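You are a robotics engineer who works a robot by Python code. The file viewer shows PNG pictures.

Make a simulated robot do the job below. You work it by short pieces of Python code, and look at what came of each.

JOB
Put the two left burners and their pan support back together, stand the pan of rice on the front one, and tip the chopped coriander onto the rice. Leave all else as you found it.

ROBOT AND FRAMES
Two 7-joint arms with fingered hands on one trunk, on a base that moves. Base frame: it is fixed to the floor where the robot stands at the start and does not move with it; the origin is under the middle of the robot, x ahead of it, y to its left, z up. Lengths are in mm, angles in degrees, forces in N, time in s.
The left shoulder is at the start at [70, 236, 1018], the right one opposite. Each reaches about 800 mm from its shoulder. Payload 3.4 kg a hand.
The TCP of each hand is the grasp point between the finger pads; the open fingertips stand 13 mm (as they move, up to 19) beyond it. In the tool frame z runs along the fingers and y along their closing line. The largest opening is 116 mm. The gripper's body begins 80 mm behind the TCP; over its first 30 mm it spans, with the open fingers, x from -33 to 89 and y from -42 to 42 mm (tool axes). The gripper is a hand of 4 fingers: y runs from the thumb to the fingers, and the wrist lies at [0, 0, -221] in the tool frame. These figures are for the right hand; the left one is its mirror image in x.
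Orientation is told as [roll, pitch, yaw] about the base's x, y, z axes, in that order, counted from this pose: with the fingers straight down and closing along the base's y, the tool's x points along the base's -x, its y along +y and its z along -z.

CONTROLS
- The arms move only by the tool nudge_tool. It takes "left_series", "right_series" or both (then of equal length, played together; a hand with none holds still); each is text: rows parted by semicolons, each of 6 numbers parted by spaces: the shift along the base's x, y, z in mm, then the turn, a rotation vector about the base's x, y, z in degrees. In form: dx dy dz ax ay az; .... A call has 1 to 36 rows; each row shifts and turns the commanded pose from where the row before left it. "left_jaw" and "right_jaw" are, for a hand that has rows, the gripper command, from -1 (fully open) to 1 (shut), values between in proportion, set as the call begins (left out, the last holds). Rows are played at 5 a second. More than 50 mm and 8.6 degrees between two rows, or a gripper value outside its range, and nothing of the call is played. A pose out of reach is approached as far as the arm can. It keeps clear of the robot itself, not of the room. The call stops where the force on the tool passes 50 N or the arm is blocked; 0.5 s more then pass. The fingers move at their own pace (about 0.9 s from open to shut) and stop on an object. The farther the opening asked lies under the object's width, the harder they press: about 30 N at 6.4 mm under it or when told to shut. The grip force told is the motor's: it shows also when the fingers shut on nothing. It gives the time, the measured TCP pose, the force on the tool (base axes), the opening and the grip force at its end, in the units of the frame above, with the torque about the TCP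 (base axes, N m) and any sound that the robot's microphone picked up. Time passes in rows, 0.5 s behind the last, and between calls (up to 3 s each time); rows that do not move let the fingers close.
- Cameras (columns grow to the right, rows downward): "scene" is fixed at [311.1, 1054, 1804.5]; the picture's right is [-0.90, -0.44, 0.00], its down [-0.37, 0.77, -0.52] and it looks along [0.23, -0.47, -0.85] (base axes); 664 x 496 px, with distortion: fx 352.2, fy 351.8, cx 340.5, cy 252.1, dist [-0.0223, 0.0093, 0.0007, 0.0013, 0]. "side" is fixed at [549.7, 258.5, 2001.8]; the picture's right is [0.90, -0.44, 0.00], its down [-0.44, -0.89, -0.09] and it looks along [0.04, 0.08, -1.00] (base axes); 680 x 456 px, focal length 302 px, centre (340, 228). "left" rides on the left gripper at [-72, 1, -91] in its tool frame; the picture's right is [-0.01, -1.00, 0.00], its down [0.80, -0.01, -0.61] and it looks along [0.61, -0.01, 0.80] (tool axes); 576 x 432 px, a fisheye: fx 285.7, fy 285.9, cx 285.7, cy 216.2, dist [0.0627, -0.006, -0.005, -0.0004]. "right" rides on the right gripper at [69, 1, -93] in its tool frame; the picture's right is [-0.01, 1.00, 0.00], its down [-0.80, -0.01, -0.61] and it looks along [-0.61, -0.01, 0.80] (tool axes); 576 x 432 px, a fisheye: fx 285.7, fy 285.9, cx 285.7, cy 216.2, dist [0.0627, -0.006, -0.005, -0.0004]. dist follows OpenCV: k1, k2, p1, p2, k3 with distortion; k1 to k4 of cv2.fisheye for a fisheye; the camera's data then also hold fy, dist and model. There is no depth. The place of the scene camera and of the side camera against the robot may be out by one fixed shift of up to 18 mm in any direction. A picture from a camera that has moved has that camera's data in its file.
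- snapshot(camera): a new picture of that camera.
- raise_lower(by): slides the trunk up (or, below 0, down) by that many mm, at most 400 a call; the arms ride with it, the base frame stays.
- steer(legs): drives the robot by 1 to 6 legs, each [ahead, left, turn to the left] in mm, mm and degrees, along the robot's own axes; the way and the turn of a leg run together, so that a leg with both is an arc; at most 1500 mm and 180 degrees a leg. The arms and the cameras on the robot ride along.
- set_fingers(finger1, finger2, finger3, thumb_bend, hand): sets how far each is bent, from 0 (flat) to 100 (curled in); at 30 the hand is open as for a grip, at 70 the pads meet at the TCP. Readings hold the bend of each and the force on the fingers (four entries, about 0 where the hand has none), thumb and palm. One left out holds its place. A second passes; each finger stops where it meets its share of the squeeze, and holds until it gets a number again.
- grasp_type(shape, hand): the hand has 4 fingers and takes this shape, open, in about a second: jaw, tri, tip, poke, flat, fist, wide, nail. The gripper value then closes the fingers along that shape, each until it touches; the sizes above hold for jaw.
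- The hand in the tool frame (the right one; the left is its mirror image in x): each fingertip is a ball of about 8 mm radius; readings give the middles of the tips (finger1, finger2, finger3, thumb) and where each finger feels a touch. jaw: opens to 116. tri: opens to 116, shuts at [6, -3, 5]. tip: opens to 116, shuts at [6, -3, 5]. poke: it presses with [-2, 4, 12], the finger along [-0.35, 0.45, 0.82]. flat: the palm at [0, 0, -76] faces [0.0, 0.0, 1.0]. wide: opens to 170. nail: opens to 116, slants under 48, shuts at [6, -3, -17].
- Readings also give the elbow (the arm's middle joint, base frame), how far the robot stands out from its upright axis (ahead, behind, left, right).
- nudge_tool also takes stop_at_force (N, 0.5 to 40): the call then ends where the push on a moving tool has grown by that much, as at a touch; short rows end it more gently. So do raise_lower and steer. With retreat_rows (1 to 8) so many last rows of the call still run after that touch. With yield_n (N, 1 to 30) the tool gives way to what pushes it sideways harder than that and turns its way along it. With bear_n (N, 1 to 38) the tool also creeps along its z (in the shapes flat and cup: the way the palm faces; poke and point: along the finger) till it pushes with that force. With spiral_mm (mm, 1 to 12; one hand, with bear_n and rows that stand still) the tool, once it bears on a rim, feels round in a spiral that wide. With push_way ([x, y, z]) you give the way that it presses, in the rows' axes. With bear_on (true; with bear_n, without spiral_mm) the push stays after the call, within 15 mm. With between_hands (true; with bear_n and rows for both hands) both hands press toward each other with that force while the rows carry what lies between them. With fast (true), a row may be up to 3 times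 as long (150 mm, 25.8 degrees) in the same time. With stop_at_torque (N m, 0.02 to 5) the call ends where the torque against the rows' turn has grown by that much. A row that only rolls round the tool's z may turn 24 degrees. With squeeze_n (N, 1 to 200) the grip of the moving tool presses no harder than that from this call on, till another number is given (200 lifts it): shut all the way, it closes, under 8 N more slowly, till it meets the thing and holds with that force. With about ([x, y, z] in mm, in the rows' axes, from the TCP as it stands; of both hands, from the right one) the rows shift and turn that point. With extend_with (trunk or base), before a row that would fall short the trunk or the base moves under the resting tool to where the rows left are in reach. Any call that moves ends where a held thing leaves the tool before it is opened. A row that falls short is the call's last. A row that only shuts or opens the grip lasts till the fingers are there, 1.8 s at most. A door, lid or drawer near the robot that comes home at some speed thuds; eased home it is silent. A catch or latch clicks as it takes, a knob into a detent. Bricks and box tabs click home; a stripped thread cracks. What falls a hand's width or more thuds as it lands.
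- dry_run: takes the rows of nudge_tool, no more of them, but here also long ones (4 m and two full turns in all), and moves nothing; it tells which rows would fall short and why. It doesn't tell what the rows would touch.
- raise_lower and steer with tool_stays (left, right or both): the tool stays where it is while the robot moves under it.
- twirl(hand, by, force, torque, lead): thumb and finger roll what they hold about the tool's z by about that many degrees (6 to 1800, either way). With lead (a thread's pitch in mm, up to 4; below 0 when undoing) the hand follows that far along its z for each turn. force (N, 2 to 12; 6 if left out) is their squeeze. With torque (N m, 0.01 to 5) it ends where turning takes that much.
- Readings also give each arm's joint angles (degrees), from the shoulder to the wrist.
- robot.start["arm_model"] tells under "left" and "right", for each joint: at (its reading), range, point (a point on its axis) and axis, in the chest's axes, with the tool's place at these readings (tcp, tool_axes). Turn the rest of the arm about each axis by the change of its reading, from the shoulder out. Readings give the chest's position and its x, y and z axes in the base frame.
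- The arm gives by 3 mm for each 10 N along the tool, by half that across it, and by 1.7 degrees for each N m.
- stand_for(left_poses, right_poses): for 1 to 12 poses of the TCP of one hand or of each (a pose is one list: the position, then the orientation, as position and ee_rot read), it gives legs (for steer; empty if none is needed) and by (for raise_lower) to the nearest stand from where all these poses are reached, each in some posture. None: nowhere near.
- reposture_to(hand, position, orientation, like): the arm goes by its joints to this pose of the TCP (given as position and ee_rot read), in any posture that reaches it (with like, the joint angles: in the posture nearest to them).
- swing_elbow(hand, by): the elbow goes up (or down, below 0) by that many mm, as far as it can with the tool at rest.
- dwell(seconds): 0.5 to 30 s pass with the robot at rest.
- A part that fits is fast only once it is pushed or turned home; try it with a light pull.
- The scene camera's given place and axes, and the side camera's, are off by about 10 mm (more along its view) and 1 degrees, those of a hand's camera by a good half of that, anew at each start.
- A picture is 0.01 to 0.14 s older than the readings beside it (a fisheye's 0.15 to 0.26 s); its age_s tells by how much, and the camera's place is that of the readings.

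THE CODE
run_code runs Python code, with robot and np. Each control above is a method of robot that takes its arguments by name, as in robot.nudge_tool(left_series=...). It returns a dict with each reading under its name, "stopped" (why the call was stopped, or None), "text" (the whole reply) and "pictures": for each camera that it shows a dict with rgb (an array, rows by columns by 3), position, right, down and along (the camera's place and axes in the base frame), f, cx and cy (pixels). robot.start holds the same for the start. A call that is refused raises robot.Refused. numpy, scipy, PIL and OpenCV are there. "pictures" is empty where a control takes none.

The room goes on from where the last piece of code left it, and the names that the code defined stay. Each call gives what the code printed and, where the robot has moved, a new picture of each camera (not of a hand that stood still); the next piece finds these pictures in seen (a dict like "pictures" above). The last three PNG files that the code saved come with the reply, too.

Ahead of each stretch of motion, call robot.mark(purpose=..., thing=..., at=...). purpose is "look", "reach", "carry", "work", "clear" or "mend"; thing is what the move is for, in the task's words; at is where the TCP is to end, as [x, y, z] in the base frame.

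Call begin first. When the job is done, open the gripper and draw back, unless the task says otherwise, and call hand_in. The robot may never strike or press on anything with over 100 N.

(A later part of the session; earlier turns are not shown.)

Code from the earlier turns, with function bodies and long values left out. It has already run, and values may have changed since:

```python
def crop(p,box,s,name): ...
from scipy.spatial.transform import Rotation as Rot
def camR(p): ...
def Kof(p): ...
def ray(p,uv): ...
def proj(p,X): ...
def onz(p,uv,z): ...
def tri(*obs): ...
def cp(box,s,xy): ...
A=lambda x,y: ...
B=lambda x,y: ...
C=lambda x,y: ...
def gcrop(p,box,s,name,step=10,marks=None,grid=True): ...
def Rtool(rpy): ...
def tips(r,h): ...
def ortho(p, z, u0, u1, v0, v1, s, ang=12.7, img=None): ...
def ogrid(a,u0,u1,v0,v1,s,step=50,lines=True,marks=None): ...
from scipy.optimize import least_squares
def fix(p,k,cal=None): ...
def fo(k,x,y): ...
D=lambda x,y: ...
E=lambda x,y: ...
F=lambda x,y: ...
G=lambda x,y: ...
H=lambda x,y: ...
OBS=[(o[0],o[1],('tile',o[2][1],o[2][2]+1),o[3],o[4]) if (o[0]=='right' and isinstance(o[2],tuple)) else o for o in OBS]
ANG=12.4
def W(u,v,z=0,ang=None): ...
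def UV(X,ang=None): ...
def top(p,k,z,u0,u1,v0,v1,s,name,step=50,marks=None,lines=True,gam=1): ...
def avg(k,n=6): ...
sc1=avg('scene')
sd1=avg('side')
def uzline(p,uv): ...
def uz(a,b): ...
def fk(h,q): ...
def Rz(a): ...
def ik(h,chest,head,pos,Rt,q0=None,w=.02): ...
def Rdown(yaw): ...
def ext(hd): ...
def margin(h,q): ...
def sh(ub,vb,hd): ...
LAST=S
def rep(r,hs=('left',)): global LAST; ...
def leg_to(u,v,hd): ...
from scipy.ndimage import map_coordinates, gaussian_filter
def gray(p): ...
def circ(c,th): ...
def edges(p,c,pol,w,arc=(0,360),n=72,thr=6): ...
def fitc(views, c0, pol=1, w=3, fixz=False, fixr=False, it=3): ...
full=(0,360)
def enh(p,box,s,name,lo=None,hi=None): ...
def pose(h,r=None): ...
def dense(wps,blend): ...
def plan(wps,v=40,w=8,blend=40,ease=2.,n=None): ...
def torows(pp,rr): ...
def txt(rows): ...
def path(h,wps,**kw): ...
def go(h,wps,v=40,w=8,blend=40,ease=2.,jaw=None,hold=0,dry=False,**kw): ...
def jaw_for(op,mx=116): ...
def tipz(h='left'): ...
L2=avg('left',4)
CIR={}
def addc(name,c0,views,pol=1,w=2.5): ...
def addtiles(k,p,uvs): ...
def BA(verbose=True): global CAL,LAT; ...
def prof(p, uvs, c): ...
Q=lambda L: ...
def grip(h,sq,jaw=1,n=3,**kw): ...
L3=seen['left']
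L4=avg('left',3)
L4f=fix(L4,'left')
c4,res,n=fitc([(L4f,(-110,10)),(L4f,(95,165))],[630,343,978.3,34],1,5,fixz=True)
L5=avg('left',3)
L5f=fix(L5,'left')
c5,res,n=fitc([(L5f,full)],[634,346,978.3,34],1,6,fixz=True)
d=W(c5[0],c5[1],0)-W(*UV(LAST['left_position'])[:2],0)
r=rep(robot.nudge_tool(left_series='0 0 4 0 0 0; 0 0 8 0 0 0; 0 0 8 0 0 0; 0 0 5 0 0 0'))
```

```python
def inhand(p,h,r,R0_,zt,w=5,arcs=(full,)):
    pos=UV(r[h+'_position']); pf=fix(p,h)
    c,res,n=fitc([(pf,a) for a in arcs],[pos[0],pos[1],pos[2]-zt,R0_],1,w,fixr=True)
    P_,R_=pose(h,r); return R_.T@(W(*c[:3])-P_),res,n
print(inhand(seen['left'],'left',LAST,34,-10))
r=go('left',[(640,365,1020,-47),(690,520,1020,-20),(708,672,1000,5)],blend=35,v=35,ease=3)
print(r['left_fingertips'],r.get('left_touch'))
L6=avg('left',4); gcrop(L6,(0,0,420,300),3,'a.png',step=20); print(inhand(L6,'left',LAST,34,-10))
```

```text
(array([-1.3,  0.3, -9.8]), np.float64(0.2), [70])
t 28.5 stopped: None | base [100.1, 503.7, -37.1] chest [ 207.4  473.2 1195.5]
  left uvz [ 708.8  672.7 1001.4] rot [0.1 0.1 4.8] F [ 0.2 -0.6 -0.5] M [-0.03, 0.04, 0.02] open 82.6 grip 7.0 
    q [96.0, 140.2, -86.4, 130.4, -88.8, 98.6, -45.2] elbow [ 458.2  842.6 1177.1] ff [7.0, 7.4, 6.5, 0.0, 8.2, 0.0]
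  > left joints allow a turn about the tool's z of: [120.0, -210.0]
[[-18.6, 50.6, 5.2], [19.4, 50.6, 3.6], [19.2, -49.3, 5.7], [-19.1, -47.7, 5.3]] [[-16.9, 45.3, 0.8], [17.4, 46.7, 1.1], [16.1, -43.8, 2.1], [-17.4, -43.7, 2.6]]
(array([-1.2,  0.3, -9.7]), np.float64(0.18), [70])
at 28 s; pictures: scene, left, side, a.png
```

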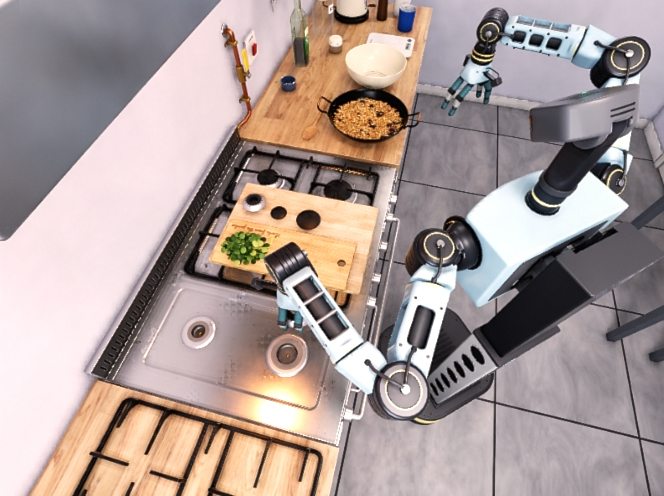

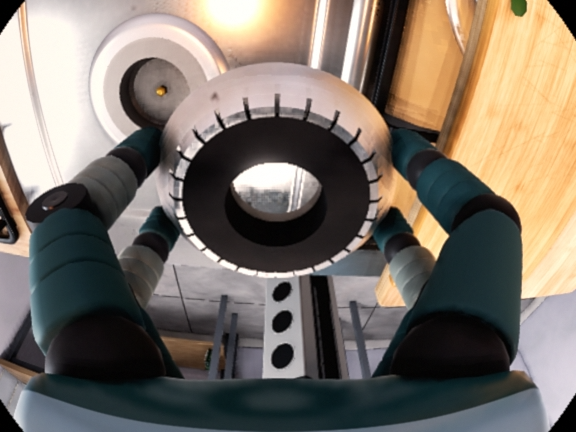

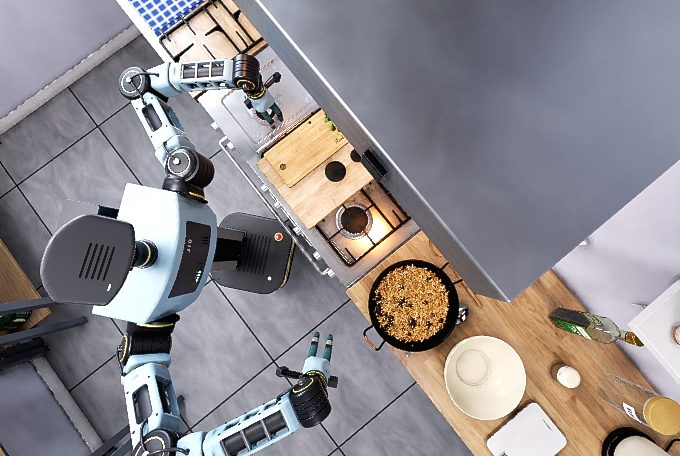

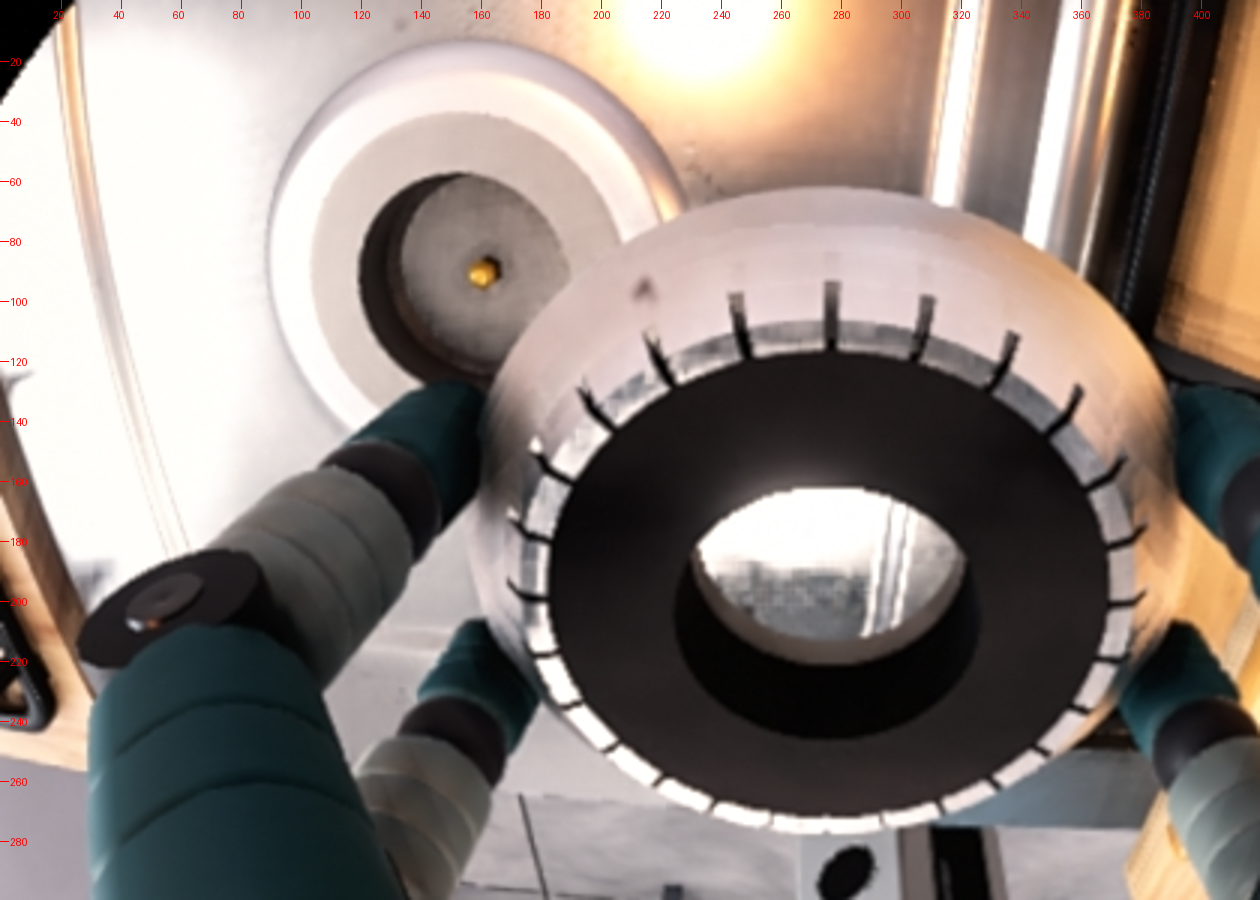

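```python
addc('baseF',[718.4,759.1,903.4,27.3],[('left',L6,(10,150)),('left',L6,(-80,0)),('scene',sc1,full),('side',sd1,full)])
OBS.append(('left',L6,'jetF',cp((0,0),3,(483,275)),1))
BA()
L6f=fix(L6,'left'); scf=fix(sc1,'scene')
print(fitc([(L6f,(-80,150))],CIR['baseF'],1,2,fixz=True))
print(fitc([(L6f,(-60,120))],[718,759,903.4,40],1,3,fixz=True))
print('ign',UV(onz(scf,(304,344),908)),UV(onz(scf,(211.3,323),908)))
top(L6,'left',903,600,820,600,900,4,'a.png',step=10,lines=False,gam=2)
```

```text
baseF left [719.8 760.3 903.4  26.7] 0.01 24
baseF left [719.7 760.4 903.4  27. ] 0.05 24
baseF scene [718.6 759.1 903.4  27.4] 0.09 24
baseF side [718.  758.9 903.4  26.9] 0.09 24
scene [-7.73, 4.28, -13.49, -0.12, 0.71, -0.19] -0.05
side [8.25, -6.04, 17.59, -0.03, -0.17, 0.07] -0.14
left [2.17, 9.23, 4.77, -0.38, 1.05, 0.05] -0.02
right [2.73, -3.07, 3.0, -0.26, 0.42, 0.23] -0.0
lat [-148.5, -121.09, 12.39, 659.3]
bFL [571.5 574.1 946.9]; bigcap [769.2 375.4 959.1]; bigcrown [630.5 342.8 977.2]; cFR [540.1  30.6 907.4]; estop [163.1  89.5 251.8]; ft1 [ 689.1 1050.2  944. ]; ft2 [ 601.9 1018.6  943.4]; hole [636.5 500.6 964.7]; jetF [718.  762.1 884.4]; leaf [806.6 566.6 965.9]; sbFR [610.2 426.4 960.8]; star [ 648.7 -191.   940.5]; star2 [ 729.1 -241.7  949.4]; star3 [ 689.3 -225.3  946.4]; wbtn [ 111.1 -146.6  249.6]; 
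baseF [718.7 761.3 900.4  27.3]
capB [768.6 375.5 960.1  37.6]
capS [864.2 372.5 960.1  25.7]
crownB [629.6 342.9 977.5  34. ]
res right ('tile', 0, -1) [-1.1 -0.5 -1. ]
(array([718.8, 761.4, 900.4,  27.2]), np.float64(0.0), [72])
(array([719.6, 760.1, 903.4,  40.1]), np.float64(0.1), [72])
ign [680.3 729.2 908. ] [938.1 734.  908. ]
at 28 s; pictures: a.png
```

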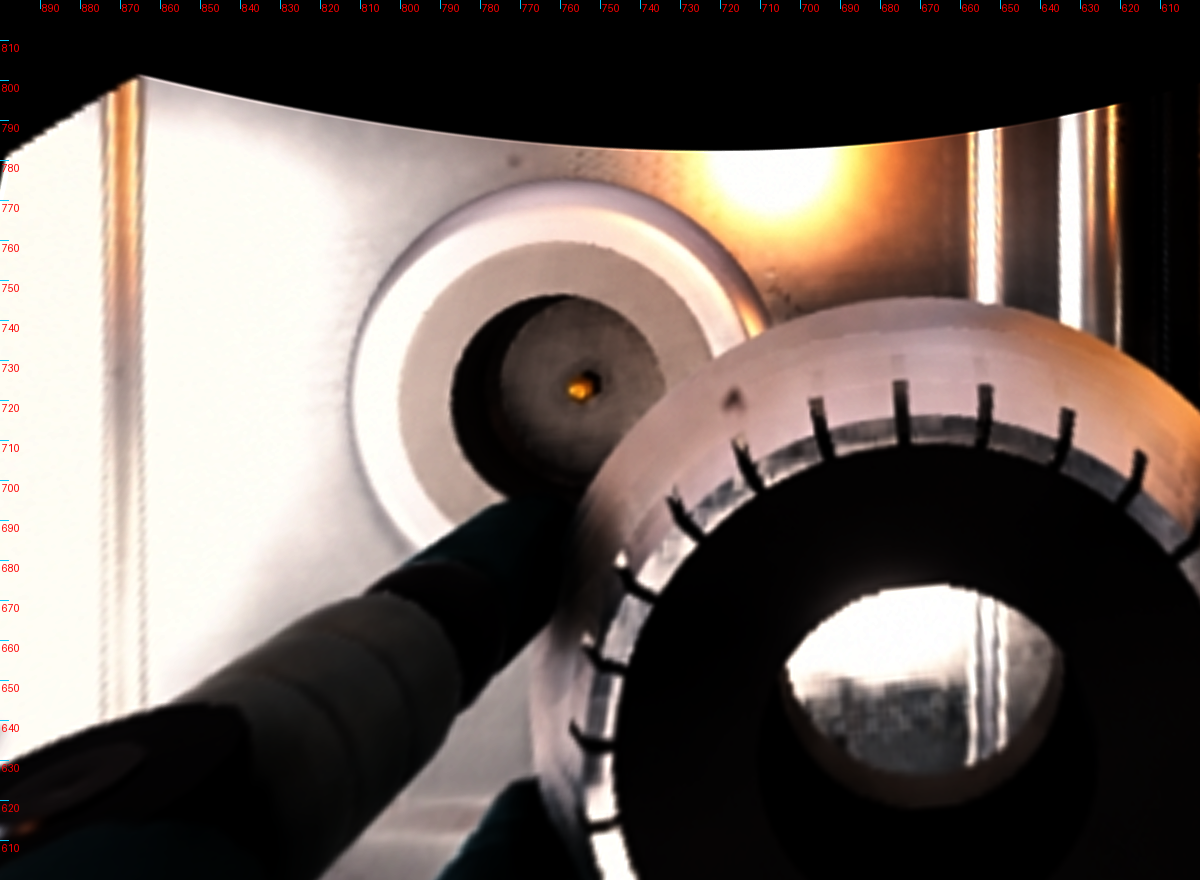

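```python
robot.mark(purpose='carry',thing='large burner crown',at=W(717.6,761,911).tolist())
r=go('left',[(717.6,761,965,5),(717.6,761,921,5)],blend=30,v=30)
L7=avg('left',3); L7f=fix(L7,'left'); off=inhand(L7,'left',LAST,34,-10); print(off)
P_,R_=pose('left'); print('crown at',UV(P_+R_@off[0]))
th=np.radians(np.arange(0,360,10))
gcrop(L7,(100,0,460,300),3,'a.png',step=20,marks=proj(L7f,circ([718.8,761.3,900.4,40.5],th)))
```

```text
t 30.6 stopped: None | base [100.1, 503.7, -37.1] chest [ 208.   471.8 1202.4]
  left uvz [717.4 761.  922.9] rot [0.1 0.1 4.8] F [-0.4  0.8 -0.4] M [-0.01, 0.01, 0.0] open 81.5 grip 6.8 
    q [80.4, 145.1, -99.4, 118.2, -90.1, 73.2, -62.9] elbow [ 434.2  844.2 1230.8] ff [6.9, 7.5, 6.1, 0.0, 8.8, 0.0]
  > left joints allow a turn about the tool's z of: [110.0, -230.0]
(array([-1.9, -0.9, -9.4]), np.float64(0.14), [71])
crown at [719.3 760.3 932.3]
at 31 s; pictures: scene, left, side, a.png
```

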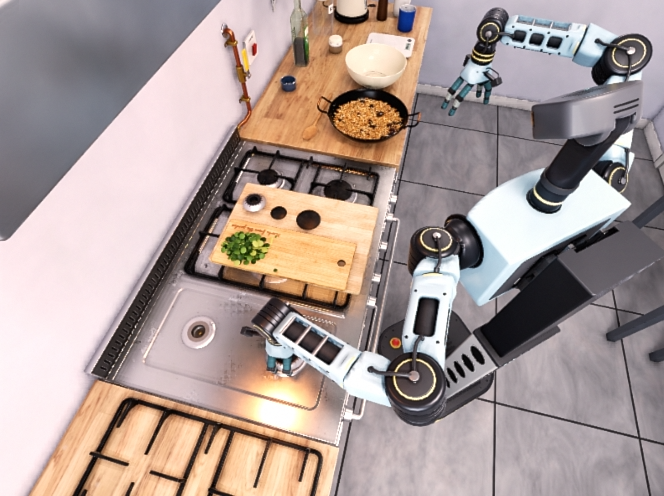

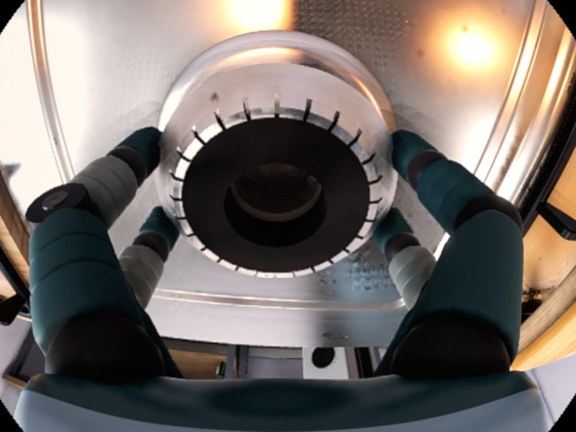

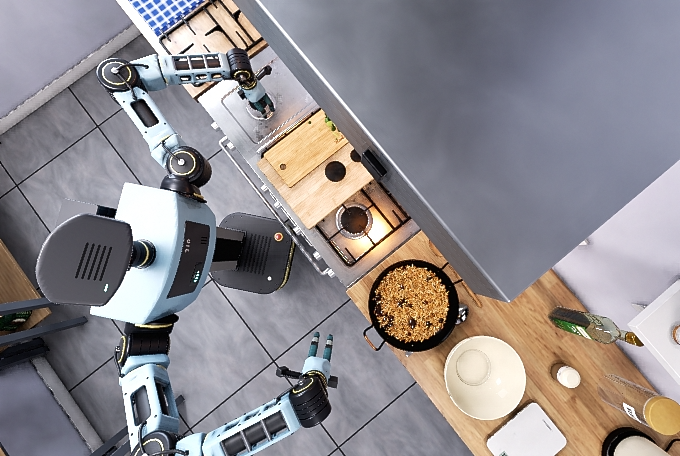

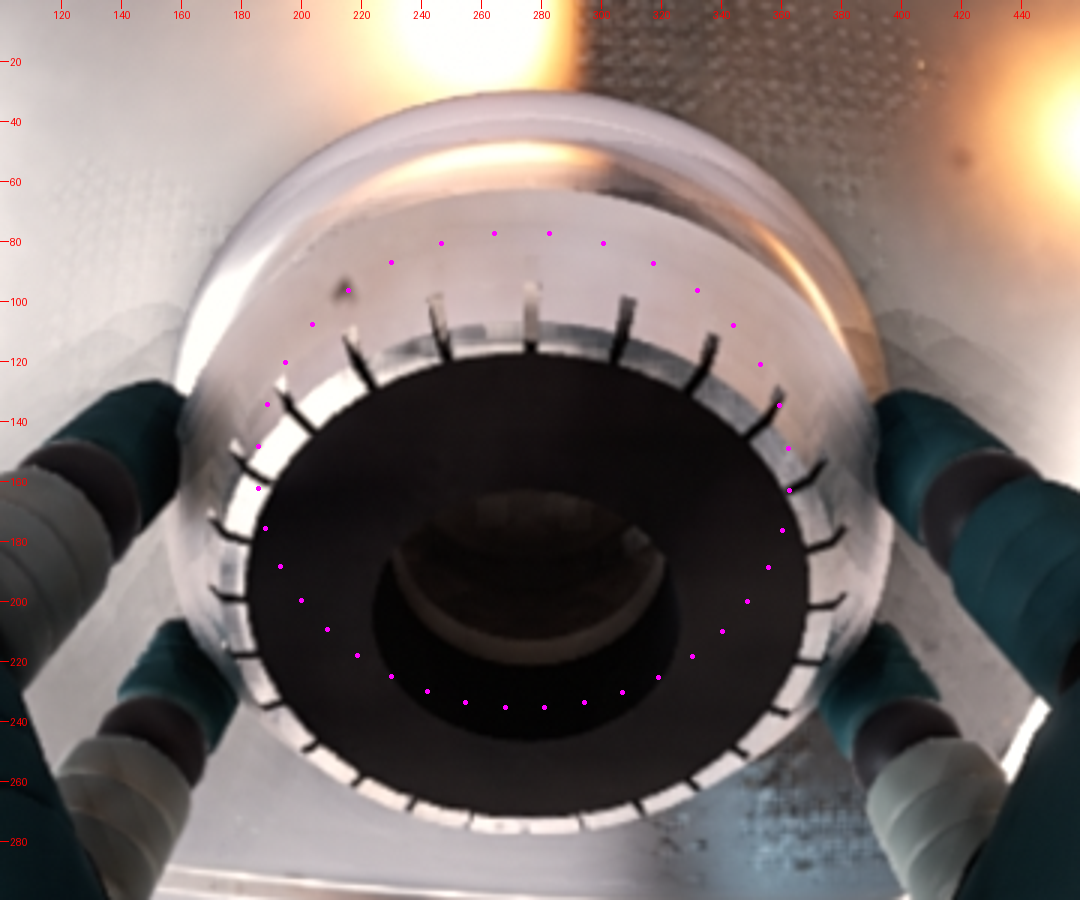

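```python
print(fitc([(L7f,(-55,60))],[718.8,761.3,895,56],0,5,fixz=True), fitc([(L6f,(-45,130))],[718.8,761.3,895,56],0,3,fixz=True))
r=rep(robot.nudge_tool(left_series=txt([[0,0,-4,0,0,0]]*2+[[0,0,-2,0,0,0]]*6),stop_at_force=3)); print(tipz(),r['left_fingertips'],r.get('left_touch'))
```

```text
(array([728.4, 763.7, 895. ,  48.7]), np.float64(0.32), [52]) (array([718.2, 760.8, 895. ,  56.5]), np.float64(0.15), [63])
t 32.1 stopped: stopped in row 5 (left hand): the force on the tool changed by as much as was asked; the commanded pose now lies on the row's line, as far along as the tool got | base [100.1, 503.7, -37.2] chest [ 208.1  471.8 1202.3]
  left uvz [716.8 761.4 911.9] rot [0.1 0.1 4.8] F [-0.8  0.3 -0.4] M [0.01, -0.01, 0.0] open 81.6 grip 6.8 
    q [80.3, 144.5, -101.1, 117.7, -90.8, 71.5, -62.8] elbow [ 440.5  844.2 1230.3] ff [7.1, 7.4, 6.2, 0.1, 8.9, 0.0]
  > left joints allow a turn about the tool's z of: [110.0, -230.0]
  > stopped in row 5 (left hand): the force on the tool changed by as much as was asked; the commanded pose now lies on the row's line, as far along as the tool got
[[731.1 813.4 906.8]
 [693.3 810.2 908.4]
 [701.8 710.7 906.1]
 [738.  715.3 907.8]] [[-18.6, 50.6, 5.2], [19.4, 50.6, 3.6], [19.2, -49.3, 5.7], [-17.2, -47.7, 4.0]] [[-15.6, 45.7, 1.2], [16.8, 45.9, 1.4], [16.3, -43.7, 1.3], [-15.5, -43.7, 0.7]]
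at 32 s; pictures: scene, left, side
```

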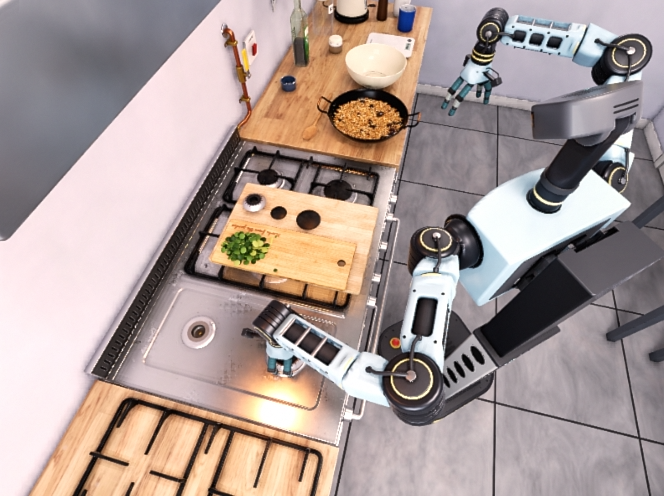

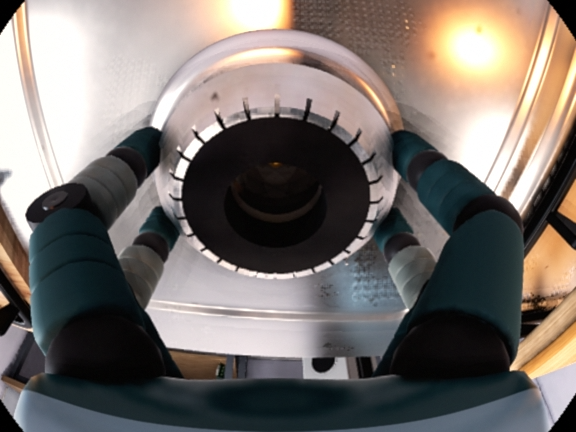

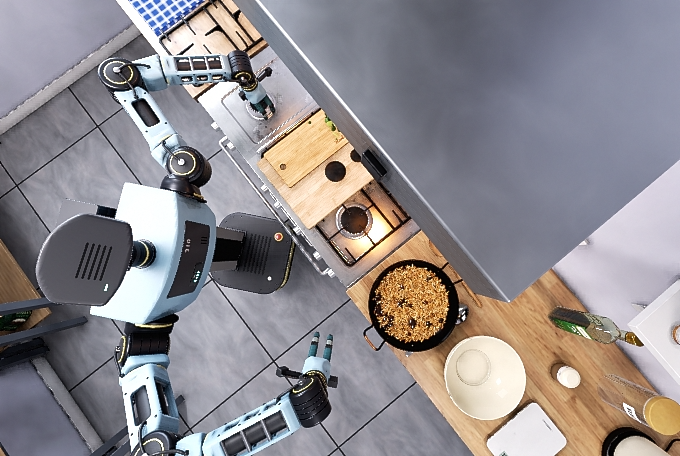

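```python
robot.mark(purpose='clear',thing='large burner crown',at=W(717,761,912).tolist())
r=rep(robot.nudge_tool(left_series='0 0 0 0 0 0; 0 0 0 0 0 0',left_jaw=jaw_for(98))); print(tipz(),r.get('left_touch'))
L8=avg('left',3); L8f=fix(L8,'left')
print(fitc([(L8f,full)],[718.8,761.3,913.5,34],1,6,fixr=True))
gcrop(L8,(100,0,460,300),3,'a.png',step=20,marks=proj(L8f,circ([718.8,761.3,913.5,34],th)))
```

```text
t 33.3 stopped: None | base [100.1, 503.7, -37.2] chest [ 208.   471.8 1202.4]
  left uvz [716.7 761.5 912.1] rot [0.1 0.1 4.8] F [-0.2 -0.4 -0.4] M [0.0, 0.0, 0.0] open 98.4 grip 0.1 
    q [80.3, 144.5, -101.1, 117.7, -90.8, 71.5, -62.8] elbow [ 438.3  845.2 1234.6] ff [0.0, 0.0, 0.0, 0.1, 0.0, 0.1]
  > left joints allow a turn about the tool's z of: [110.0, -230.0]
[[731.  819.9 907.3]
 [693.2 817.1 909. ]
 [702.9 702.5 907.2]
 [739.5 706.5 906.2]] None
(array([720.3, 762.2, 918.6,  34. ]), np.float64(0.41), [41])
at 33 s; pictures: scene, left, side, a.png
```

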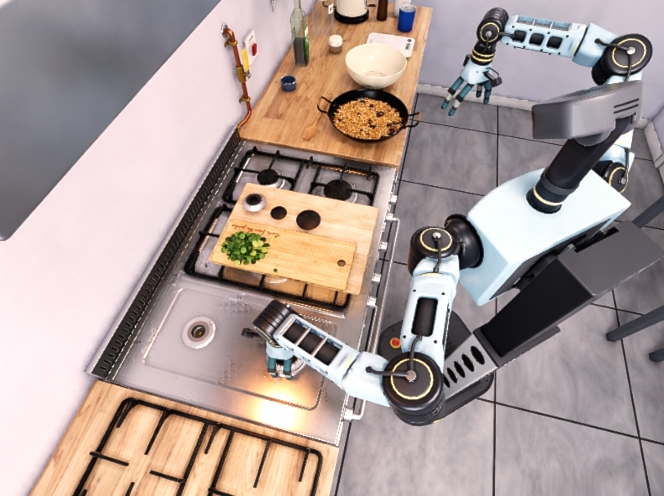

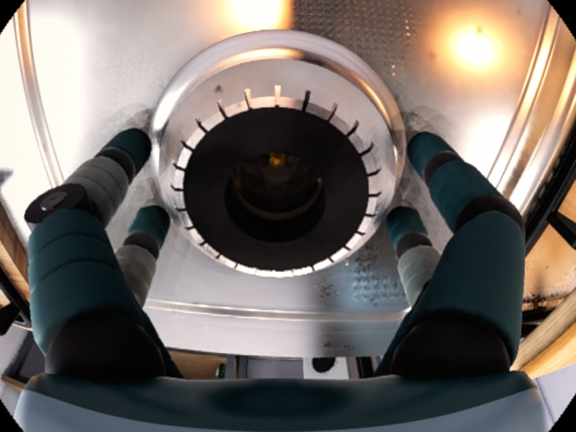

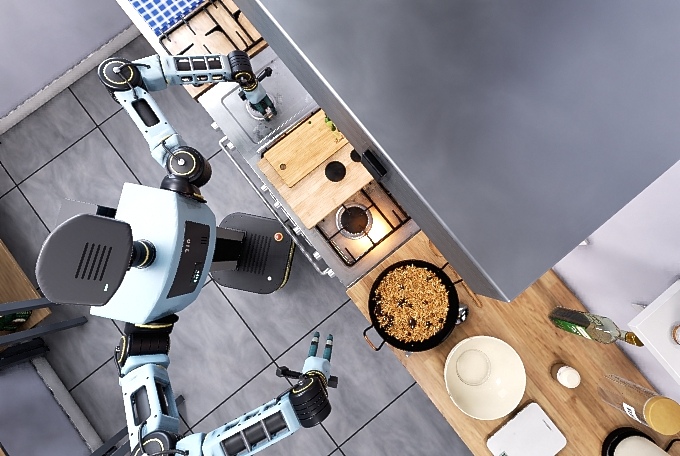

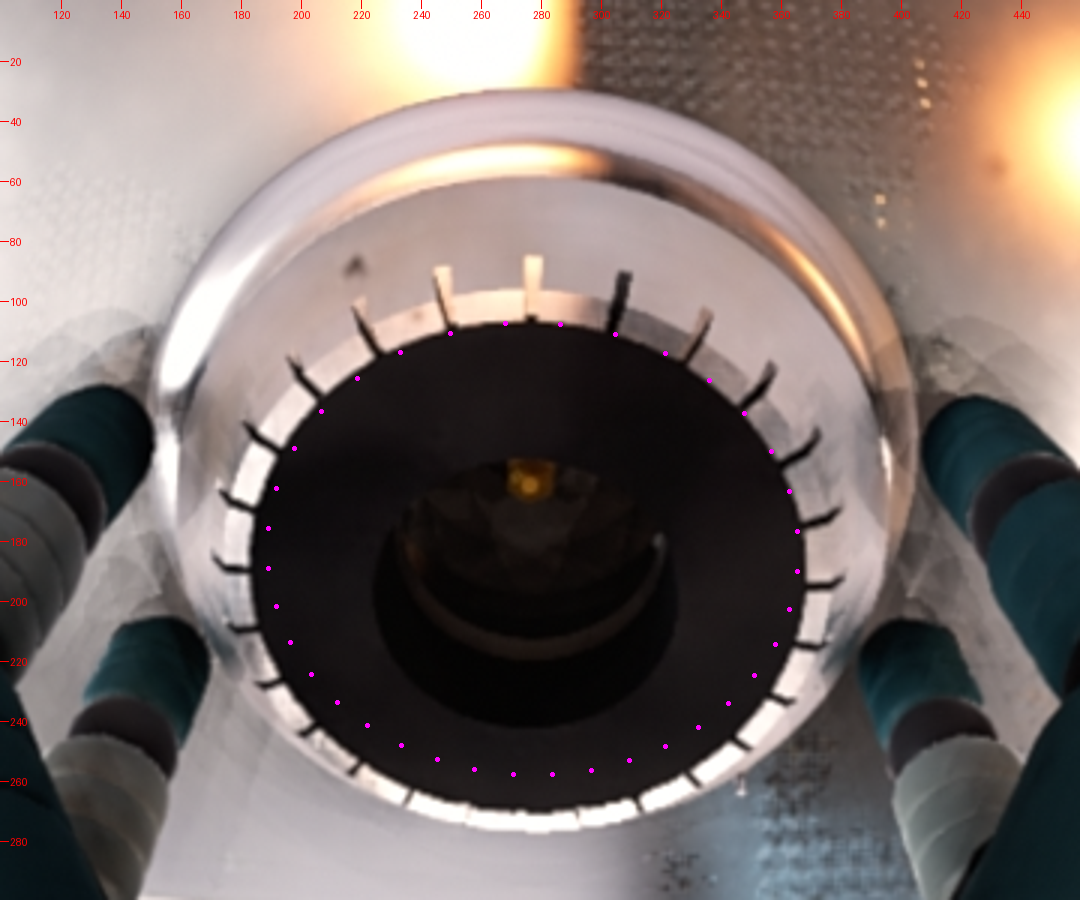

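```python
def circ3(x,R,th):
    n=Rot.from_rotvec(np.radians([x[3],x[4],0])).as_matrix()
    P=x[:3]+np.c_[R*np.cos(th),R*np.sin(th),0*th]@n.T
    return P@Rz(ANG).T
def edges3(p,x,R,pol,w,arc=(0,360),n=90,thr=5):
    th=np.radians(np.linspace(arc[0],arc[1],n,endpoint=False)); g=gray(p)
    a=proj(p,circ3(x,R,th)); b=proj(p,circ3(x,R,th+.01)); t=b-a; t/=np.linalg.norm(t,axis=1)[:,None]; nr=np.c_[t[:,1],-t[:,0]]
    o=proj(p,circ3(x,R+1,th))-a; nr*=np.sign((nr*o).sum(1))[:,None]
    s=np.arange(-w,w+.01,.1); out=[]
    for ai,ni in zip(a,nr):
        q=ai+s[:,None]*ni
        if q.min()<1 or q[:,0].max()>g.shape[1]-2 or q[:,1].max()>g.shape[0]-2: continue
        v=map_coordinates(g,[q[:,1],q[:,0]],order=3,prefilter=False); d=np.gradient(v,.1); d=d*pol if pol else abs(d); i=d.argmax()
        if 0<i<len(s)-1 and d[i]>thr: out.append(q[i])
    return np.array(out)
def fit3(views,x0,R,pol=1,ws=(14,6,3,2)):
    x=np.array(x0,float)
    for w in ws:
        Ds=[ray(p,edges3(p,x,R,pol,w if p.get('model')=='fisheye' else min(w,2.5),arc)) for p,arc in views]
        def f(x):
            n=Rz(ANG)@Rot.from_rotvec(np.radians([x[3],x[4],0])).apply([0,0,1]); c=W(*x[:3]); r=[]
            for (p,_),d in zip(views,Ds):
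                X=p['position']+d*(((c-p['position'])@n)/(d@n))[:,None]; r.append((np.linalg.norm(X-c,axis=1)-R)*p['f']/np.linalg.norm(c-p['position']))
            return np.concatenate(r)
        s=least_squares(f,x,loss='cauchy',f_scale=.5); x=s.x
    return x,np.median(abs(s.fun)).round(2),[len(d) for d in Ds]
print('on board',fit3([(fix(L2,'left'),full)],[630,343,978,0,0],34))
print('on board',fit3([(fix(L5,'left'),full)],[634,343,978,0,0],34))
print('held',fit3([(L7f,full)],[719,761,932,0,0],34))
x8=fit3([(L8f,full)],[719,761,918,0,0],34); print('now',x8)
enh(L8,(200,140,400,290),6,'a.png',0,110)
gcrop(L8,(290,200,400,290),10,'b.png')
```

```text
on board (array([629.9, 343.4, 978.3,  -0. ,   0.1]), np.float64(0.12), [90])
on board (array([634.2, 343.8, 977.5,  -0.1,   0. ]), np.float64(0.14), [90])
held (array([719.3, 760.2, 932.4,   0.2,  -0.1]), np.float64(0.14), [88])
now (array([720.1, 762.2, 919.6,  -1.4,   4.6]), np.float64(0.14), [90])
at 33 s; pictures: a.png, b.png
```

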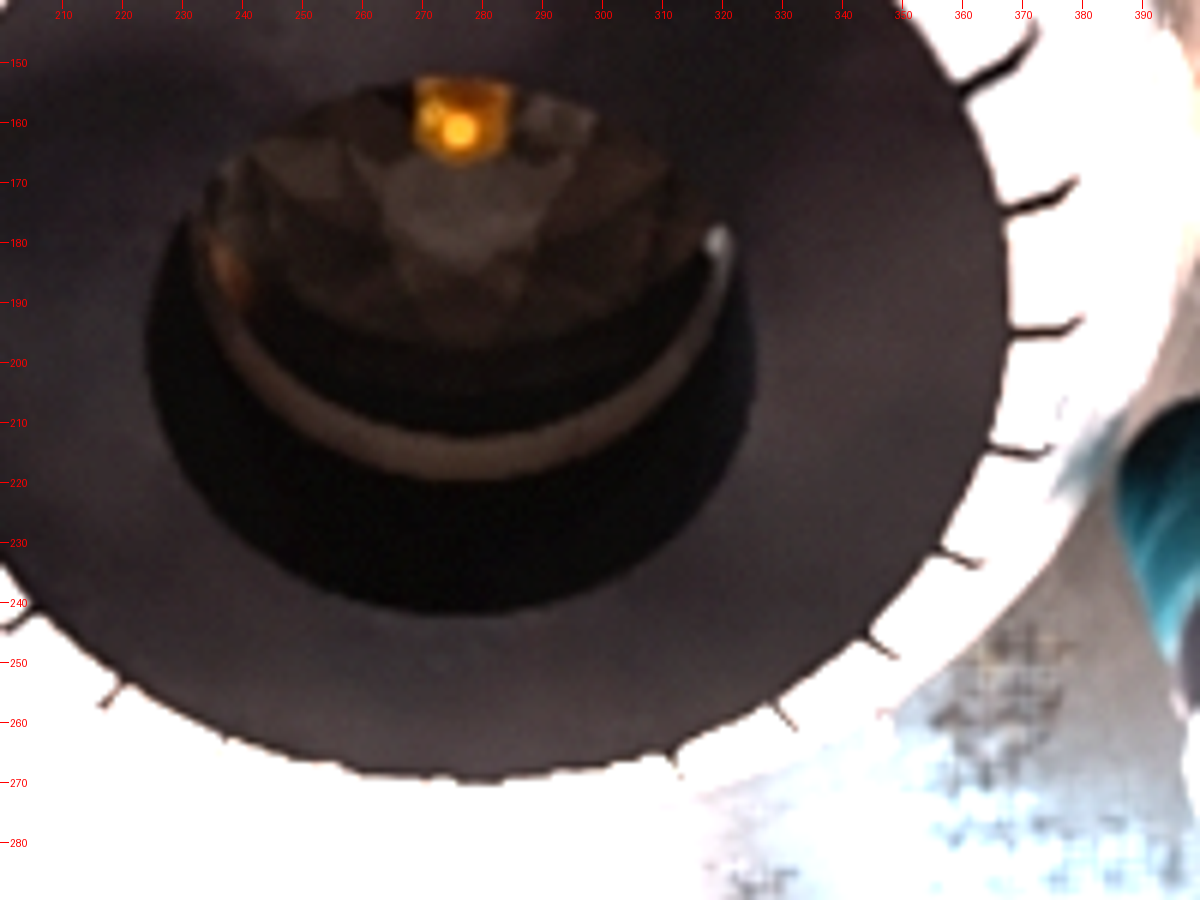

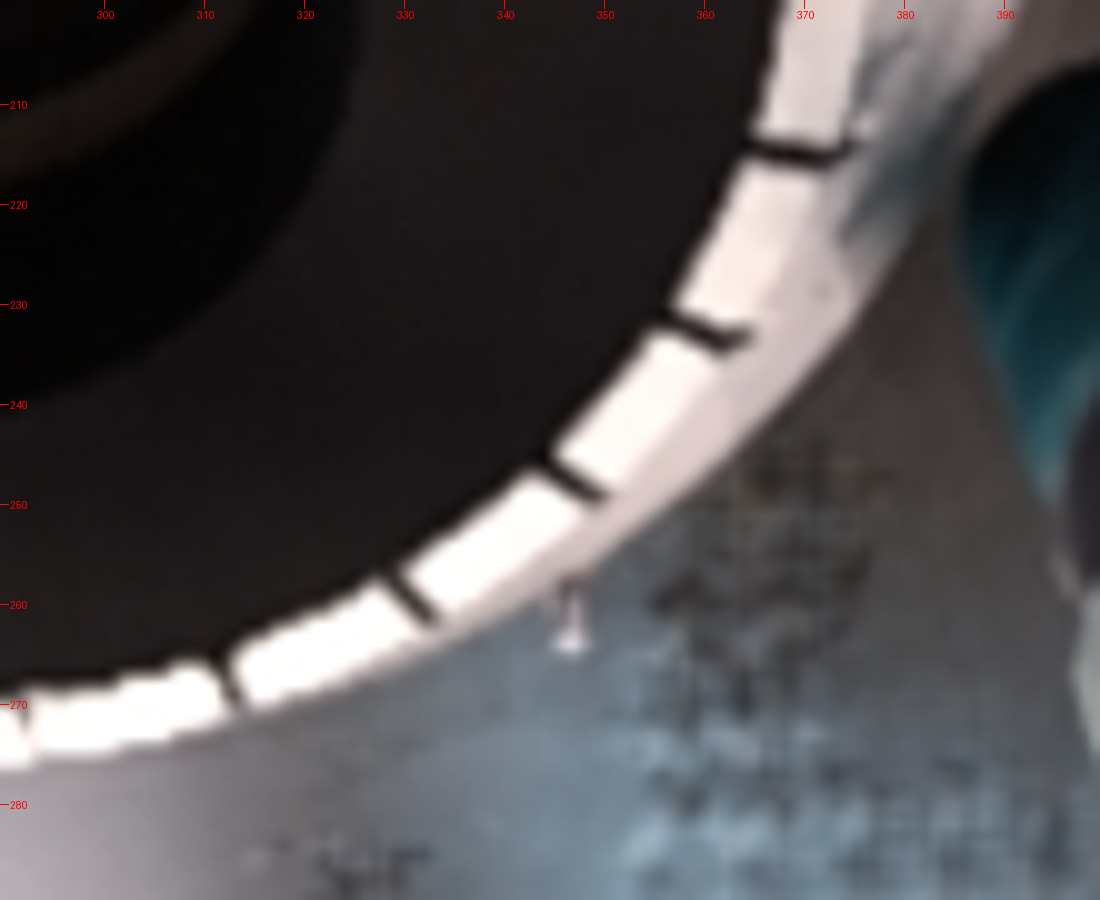

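```python
Q=lambda L:[cp((100,0),3,x) for x in L]
def fitpts(obs,c0,fixz=False,fixr=False):
    def f(x):
        r=[]
        for p,uvs in obs:
            X=UV(onz(p,uvs,x[2])); r.append(np.hypot(X[:,0]-x[0],X[:,1]-x[1])-x[3])
        r.append([(x[2]-c0[2])*(100 if fixz else .001),(x[3]-c0[3])*(100 if fixr else .001)]); return np.concatenate(r)
    s=least_squares(f,c0); return s.x,s.fun
g8=Q([(530,88),(400,110),(300,167),(220,250),(168,350),(153,410),(660,110),(760,160),(850,250),(900,340),(917,430),(908,520)])
print(fitpts([(L8f,g8)],[718.8,761.3,895,56.5],fixz=True))
g7=Q([(530,89),(400,113),(300,175),(220,272),(178,365),(660,112),(760,168),(840,260),(886,370)])
print(fitpts([(L7f,g7)],[718.8,761.3,895,56.5],fixz=True))
g6=[cp((0,0),3,x) for x in [(470,39),(380,62),(310,125),(275,200),(268,270),(285,360),(330,425),(560,57),(630,110),(686,200)]]
print(fitpts([(L6f,g6)],[718.8,761.3,895,56.5],fixz=True))
print(fitpts([(L6f,g6),(L8f,g8),(L7f,g7)],[718.8,761.3,895,56.5]))
j=cp((200,140),6,(460,128)); print('jet',tri((L8f,j),(L6f,cp((0,0),3,(483,277)))), UV(tri((L8f,j),(L6f,cp((0,0),3,(483,277))))[0]))
print('igniter tip',UV(tri((L8f,(346.5,263.5)),(scf,(304,344)))[0]))
```

```text
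(array([720.1, 761.3, 895. ,  56.3]), array([ 0.4,  0.5, -0.2, -0.5, -0.2,  0.3,  0.1, -0.1, -0.5, -0.1,  0. ,  0.2,  0. , -0. ]))
(array([721. , 760.1, 895. ,  56.2]), array([ 0.4,  0.3, -0.4, -0.7,  0.6,  0.2, -0. , -0.4,  0.2,  0. , -0. ]))
(array([716.9, 761.5, 895. ,  58. ]), array([ 0.8,  0.5, -0.5, -0.9, -0.9,  0.9,  0.5,  0.8, -0.3, -0.9,  0. ,  0. ]))
(array([718.9, 761.1, 896.2,  57.1]), array([-0.4, -0.6, -1.2, -1.1, -0.7,  1.8,  2. , -0.2, -0.9, -0.9,  0.9,  0.9,  0.1, -0.6, -0.7, -0.4,  0.5,  0.1, -0.6, -0.6, -0.9, -1.2,  1.6,  1. , -0.2,
       -1.4, -0.9,  1.6,  1.4,  0.7,  0.8,  0. ,  0. ]))
jet (array([537.3, 898.6, 883.4]), array([0.5, 0.5])) [717.7 762.3 883.4]
igniter tip [680.5 726.9 909.9]
at 33 s; pictures: none, as the robot has not moved
```

```python
robot.mark(purpose='mend',thing='large burner crown',at=W(719.3,761.5,919).tolist())
d=W(2.6,0,7)
r=rep(robot.nudge_tool(left_series=txt([list(d*.6)+[0,0,0],list(d*.4)+[0,0,0]]+[[0]*6]*2),left_jaw=jaw_for(68),squeeze_n=4)); print(tipz(),r.get('left_touch'))
L9=avg('left',3); L9f=fix(L9,'left')
x9=fit3([(L9f,full)],[720,761.5,917,0,0],34); print('now',x9)
gcrop(L9,(100,0,460,300),3,'a.png',step=20)
```

```text
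t 34.4 stopped: None | base [100.1, 503.7, -37.2] chest [ 207.8  471.8 1202.4]
  left uvz [719.2 761.  919.5] rot [0.1 0.  4.8] F [0.7 0.5 0.7] M [-0.03, -0.05, 0.0] open 83.1 grip 4.1 
    q [80.0, 144.5, -99.7, 117.6, -90.0, 72.3, -62.9] elbow [ 438.1  844.4 1230.6] ff [2.0, 3.8, 3.2, 0.0, 2.3, 0.1]
  > left joints allow a turn about the tool's z of: [110.0, -230.0]
[[734.5 811.2 914.1]
 [696.5 809.1 915.8]
 [704.2 708.5 914.2]
 [740.7 713.8 914.8]] [[-16.2, 44.9, 9.1], [17.1, 44.3, 2.1], [15.7, -45.0, 4.1], [-15.9, -43.6, 9.0]]
now (array([723.7, 759.4, 924. ,  -0.4,   9.9]), np.float64(0.13), [90])
at 34 s; pictures: scene, left, side, a.png
```

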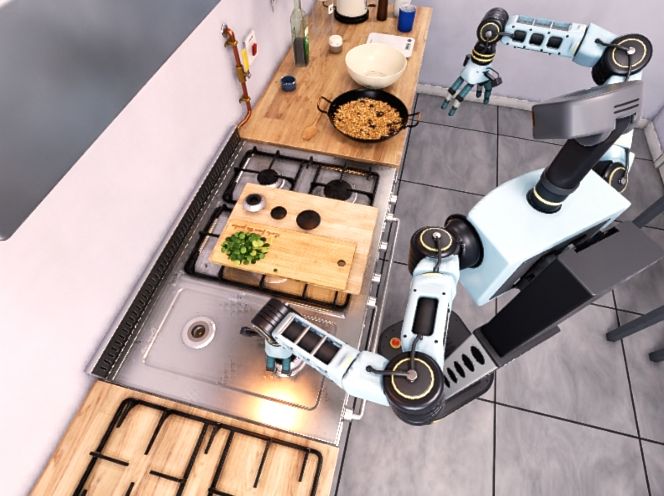

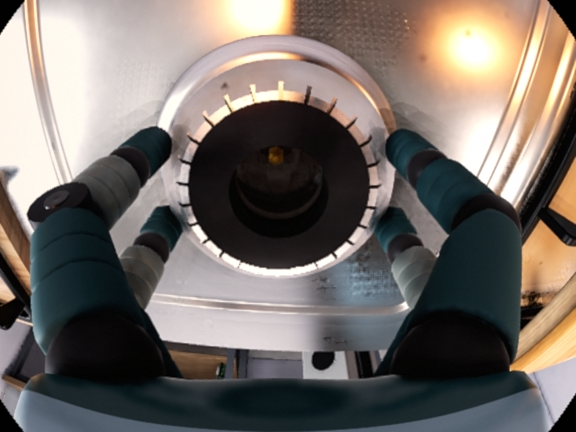

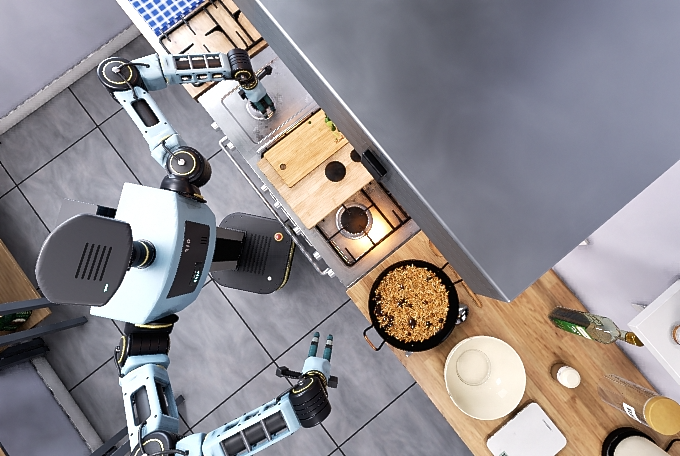

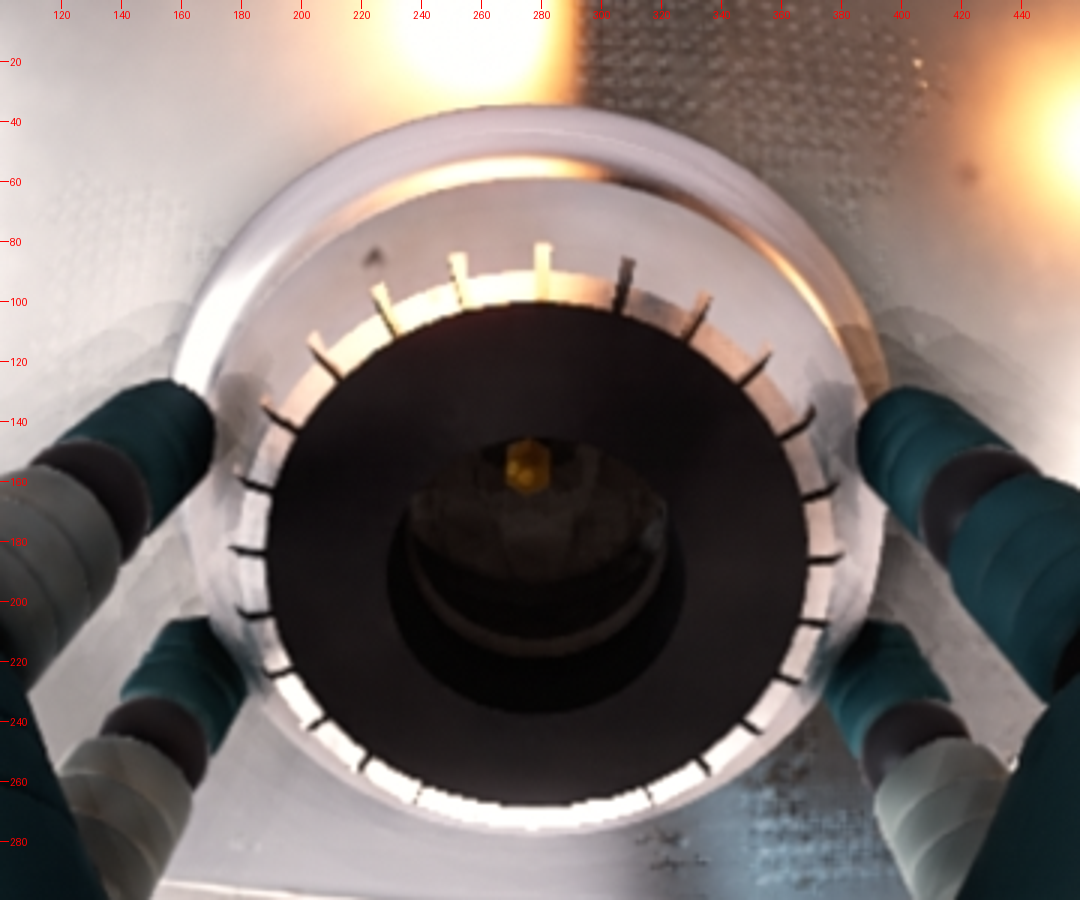

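```python
d=W(0.6,1.7,0)
r=rep(robot.nudge_tool(left_series=txt([[d[0],d[1],-1,0,0,0]]+[[0,0,-2,0,0,0]]*4),stop_at_force=3)); print(tipz(),r.get('left_touch'))
L9=avg('left',2); L9f=fix(L9,'left')
x9=fit3([(L9f,full)],[721,761.5,919,0,4],34); print('now',x9)
gcrop(L9,(100,0,460,300),3,'a.png',step=20)
```

```text
t 35.7 stopped: stopped in row 4 (left hand): the force on the tool changed by as much as was asked; the commanded pose now lies on the row's line, as far along as the tool got | base [100.1, 503.7, -37.1] chest [ 207.6  471.5 1202.4]
  left uvz [720.8 762.9 918.4] rot [0.1 0.  4.7] F [-0.1 -0.1  2.1] M [0.02, 0.01, 0.02] open 77.8 grip 3.6 
    q [79.8, 144.3, -99.9, 117.2, -89.9, 72.0, -63.3] elbow [ 437.5  843.2 1236.2] ff [1.1, 1.6, 1.6, 0.1, 1.4, 0.1]
  > left joints allow a turn about the tool's z of: [100.0, -230.0]
  > stopped in row 4 (left hand): the force on the tool changed by as much as was asked; the commanded pose now lies on the row's line, as far along as the tool got
[[735.8 810.3 912.8]
 [698.1 807.2 913.3]
 [705.9 714.7 913.6]
 [742.7 718.4 913.2]] [[-16.4, 41.1, 9.4], [17.6, 40.7, 9.3], [16.2, -42.4, 10.2], [-16.9, -40.8, 8.8]]
now (array([722.4, 759.6, 918.2,   0. ,   0. ]), np.float64(0.1), [90])
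at 36 s; pictures: scene, left, side, a.png
```

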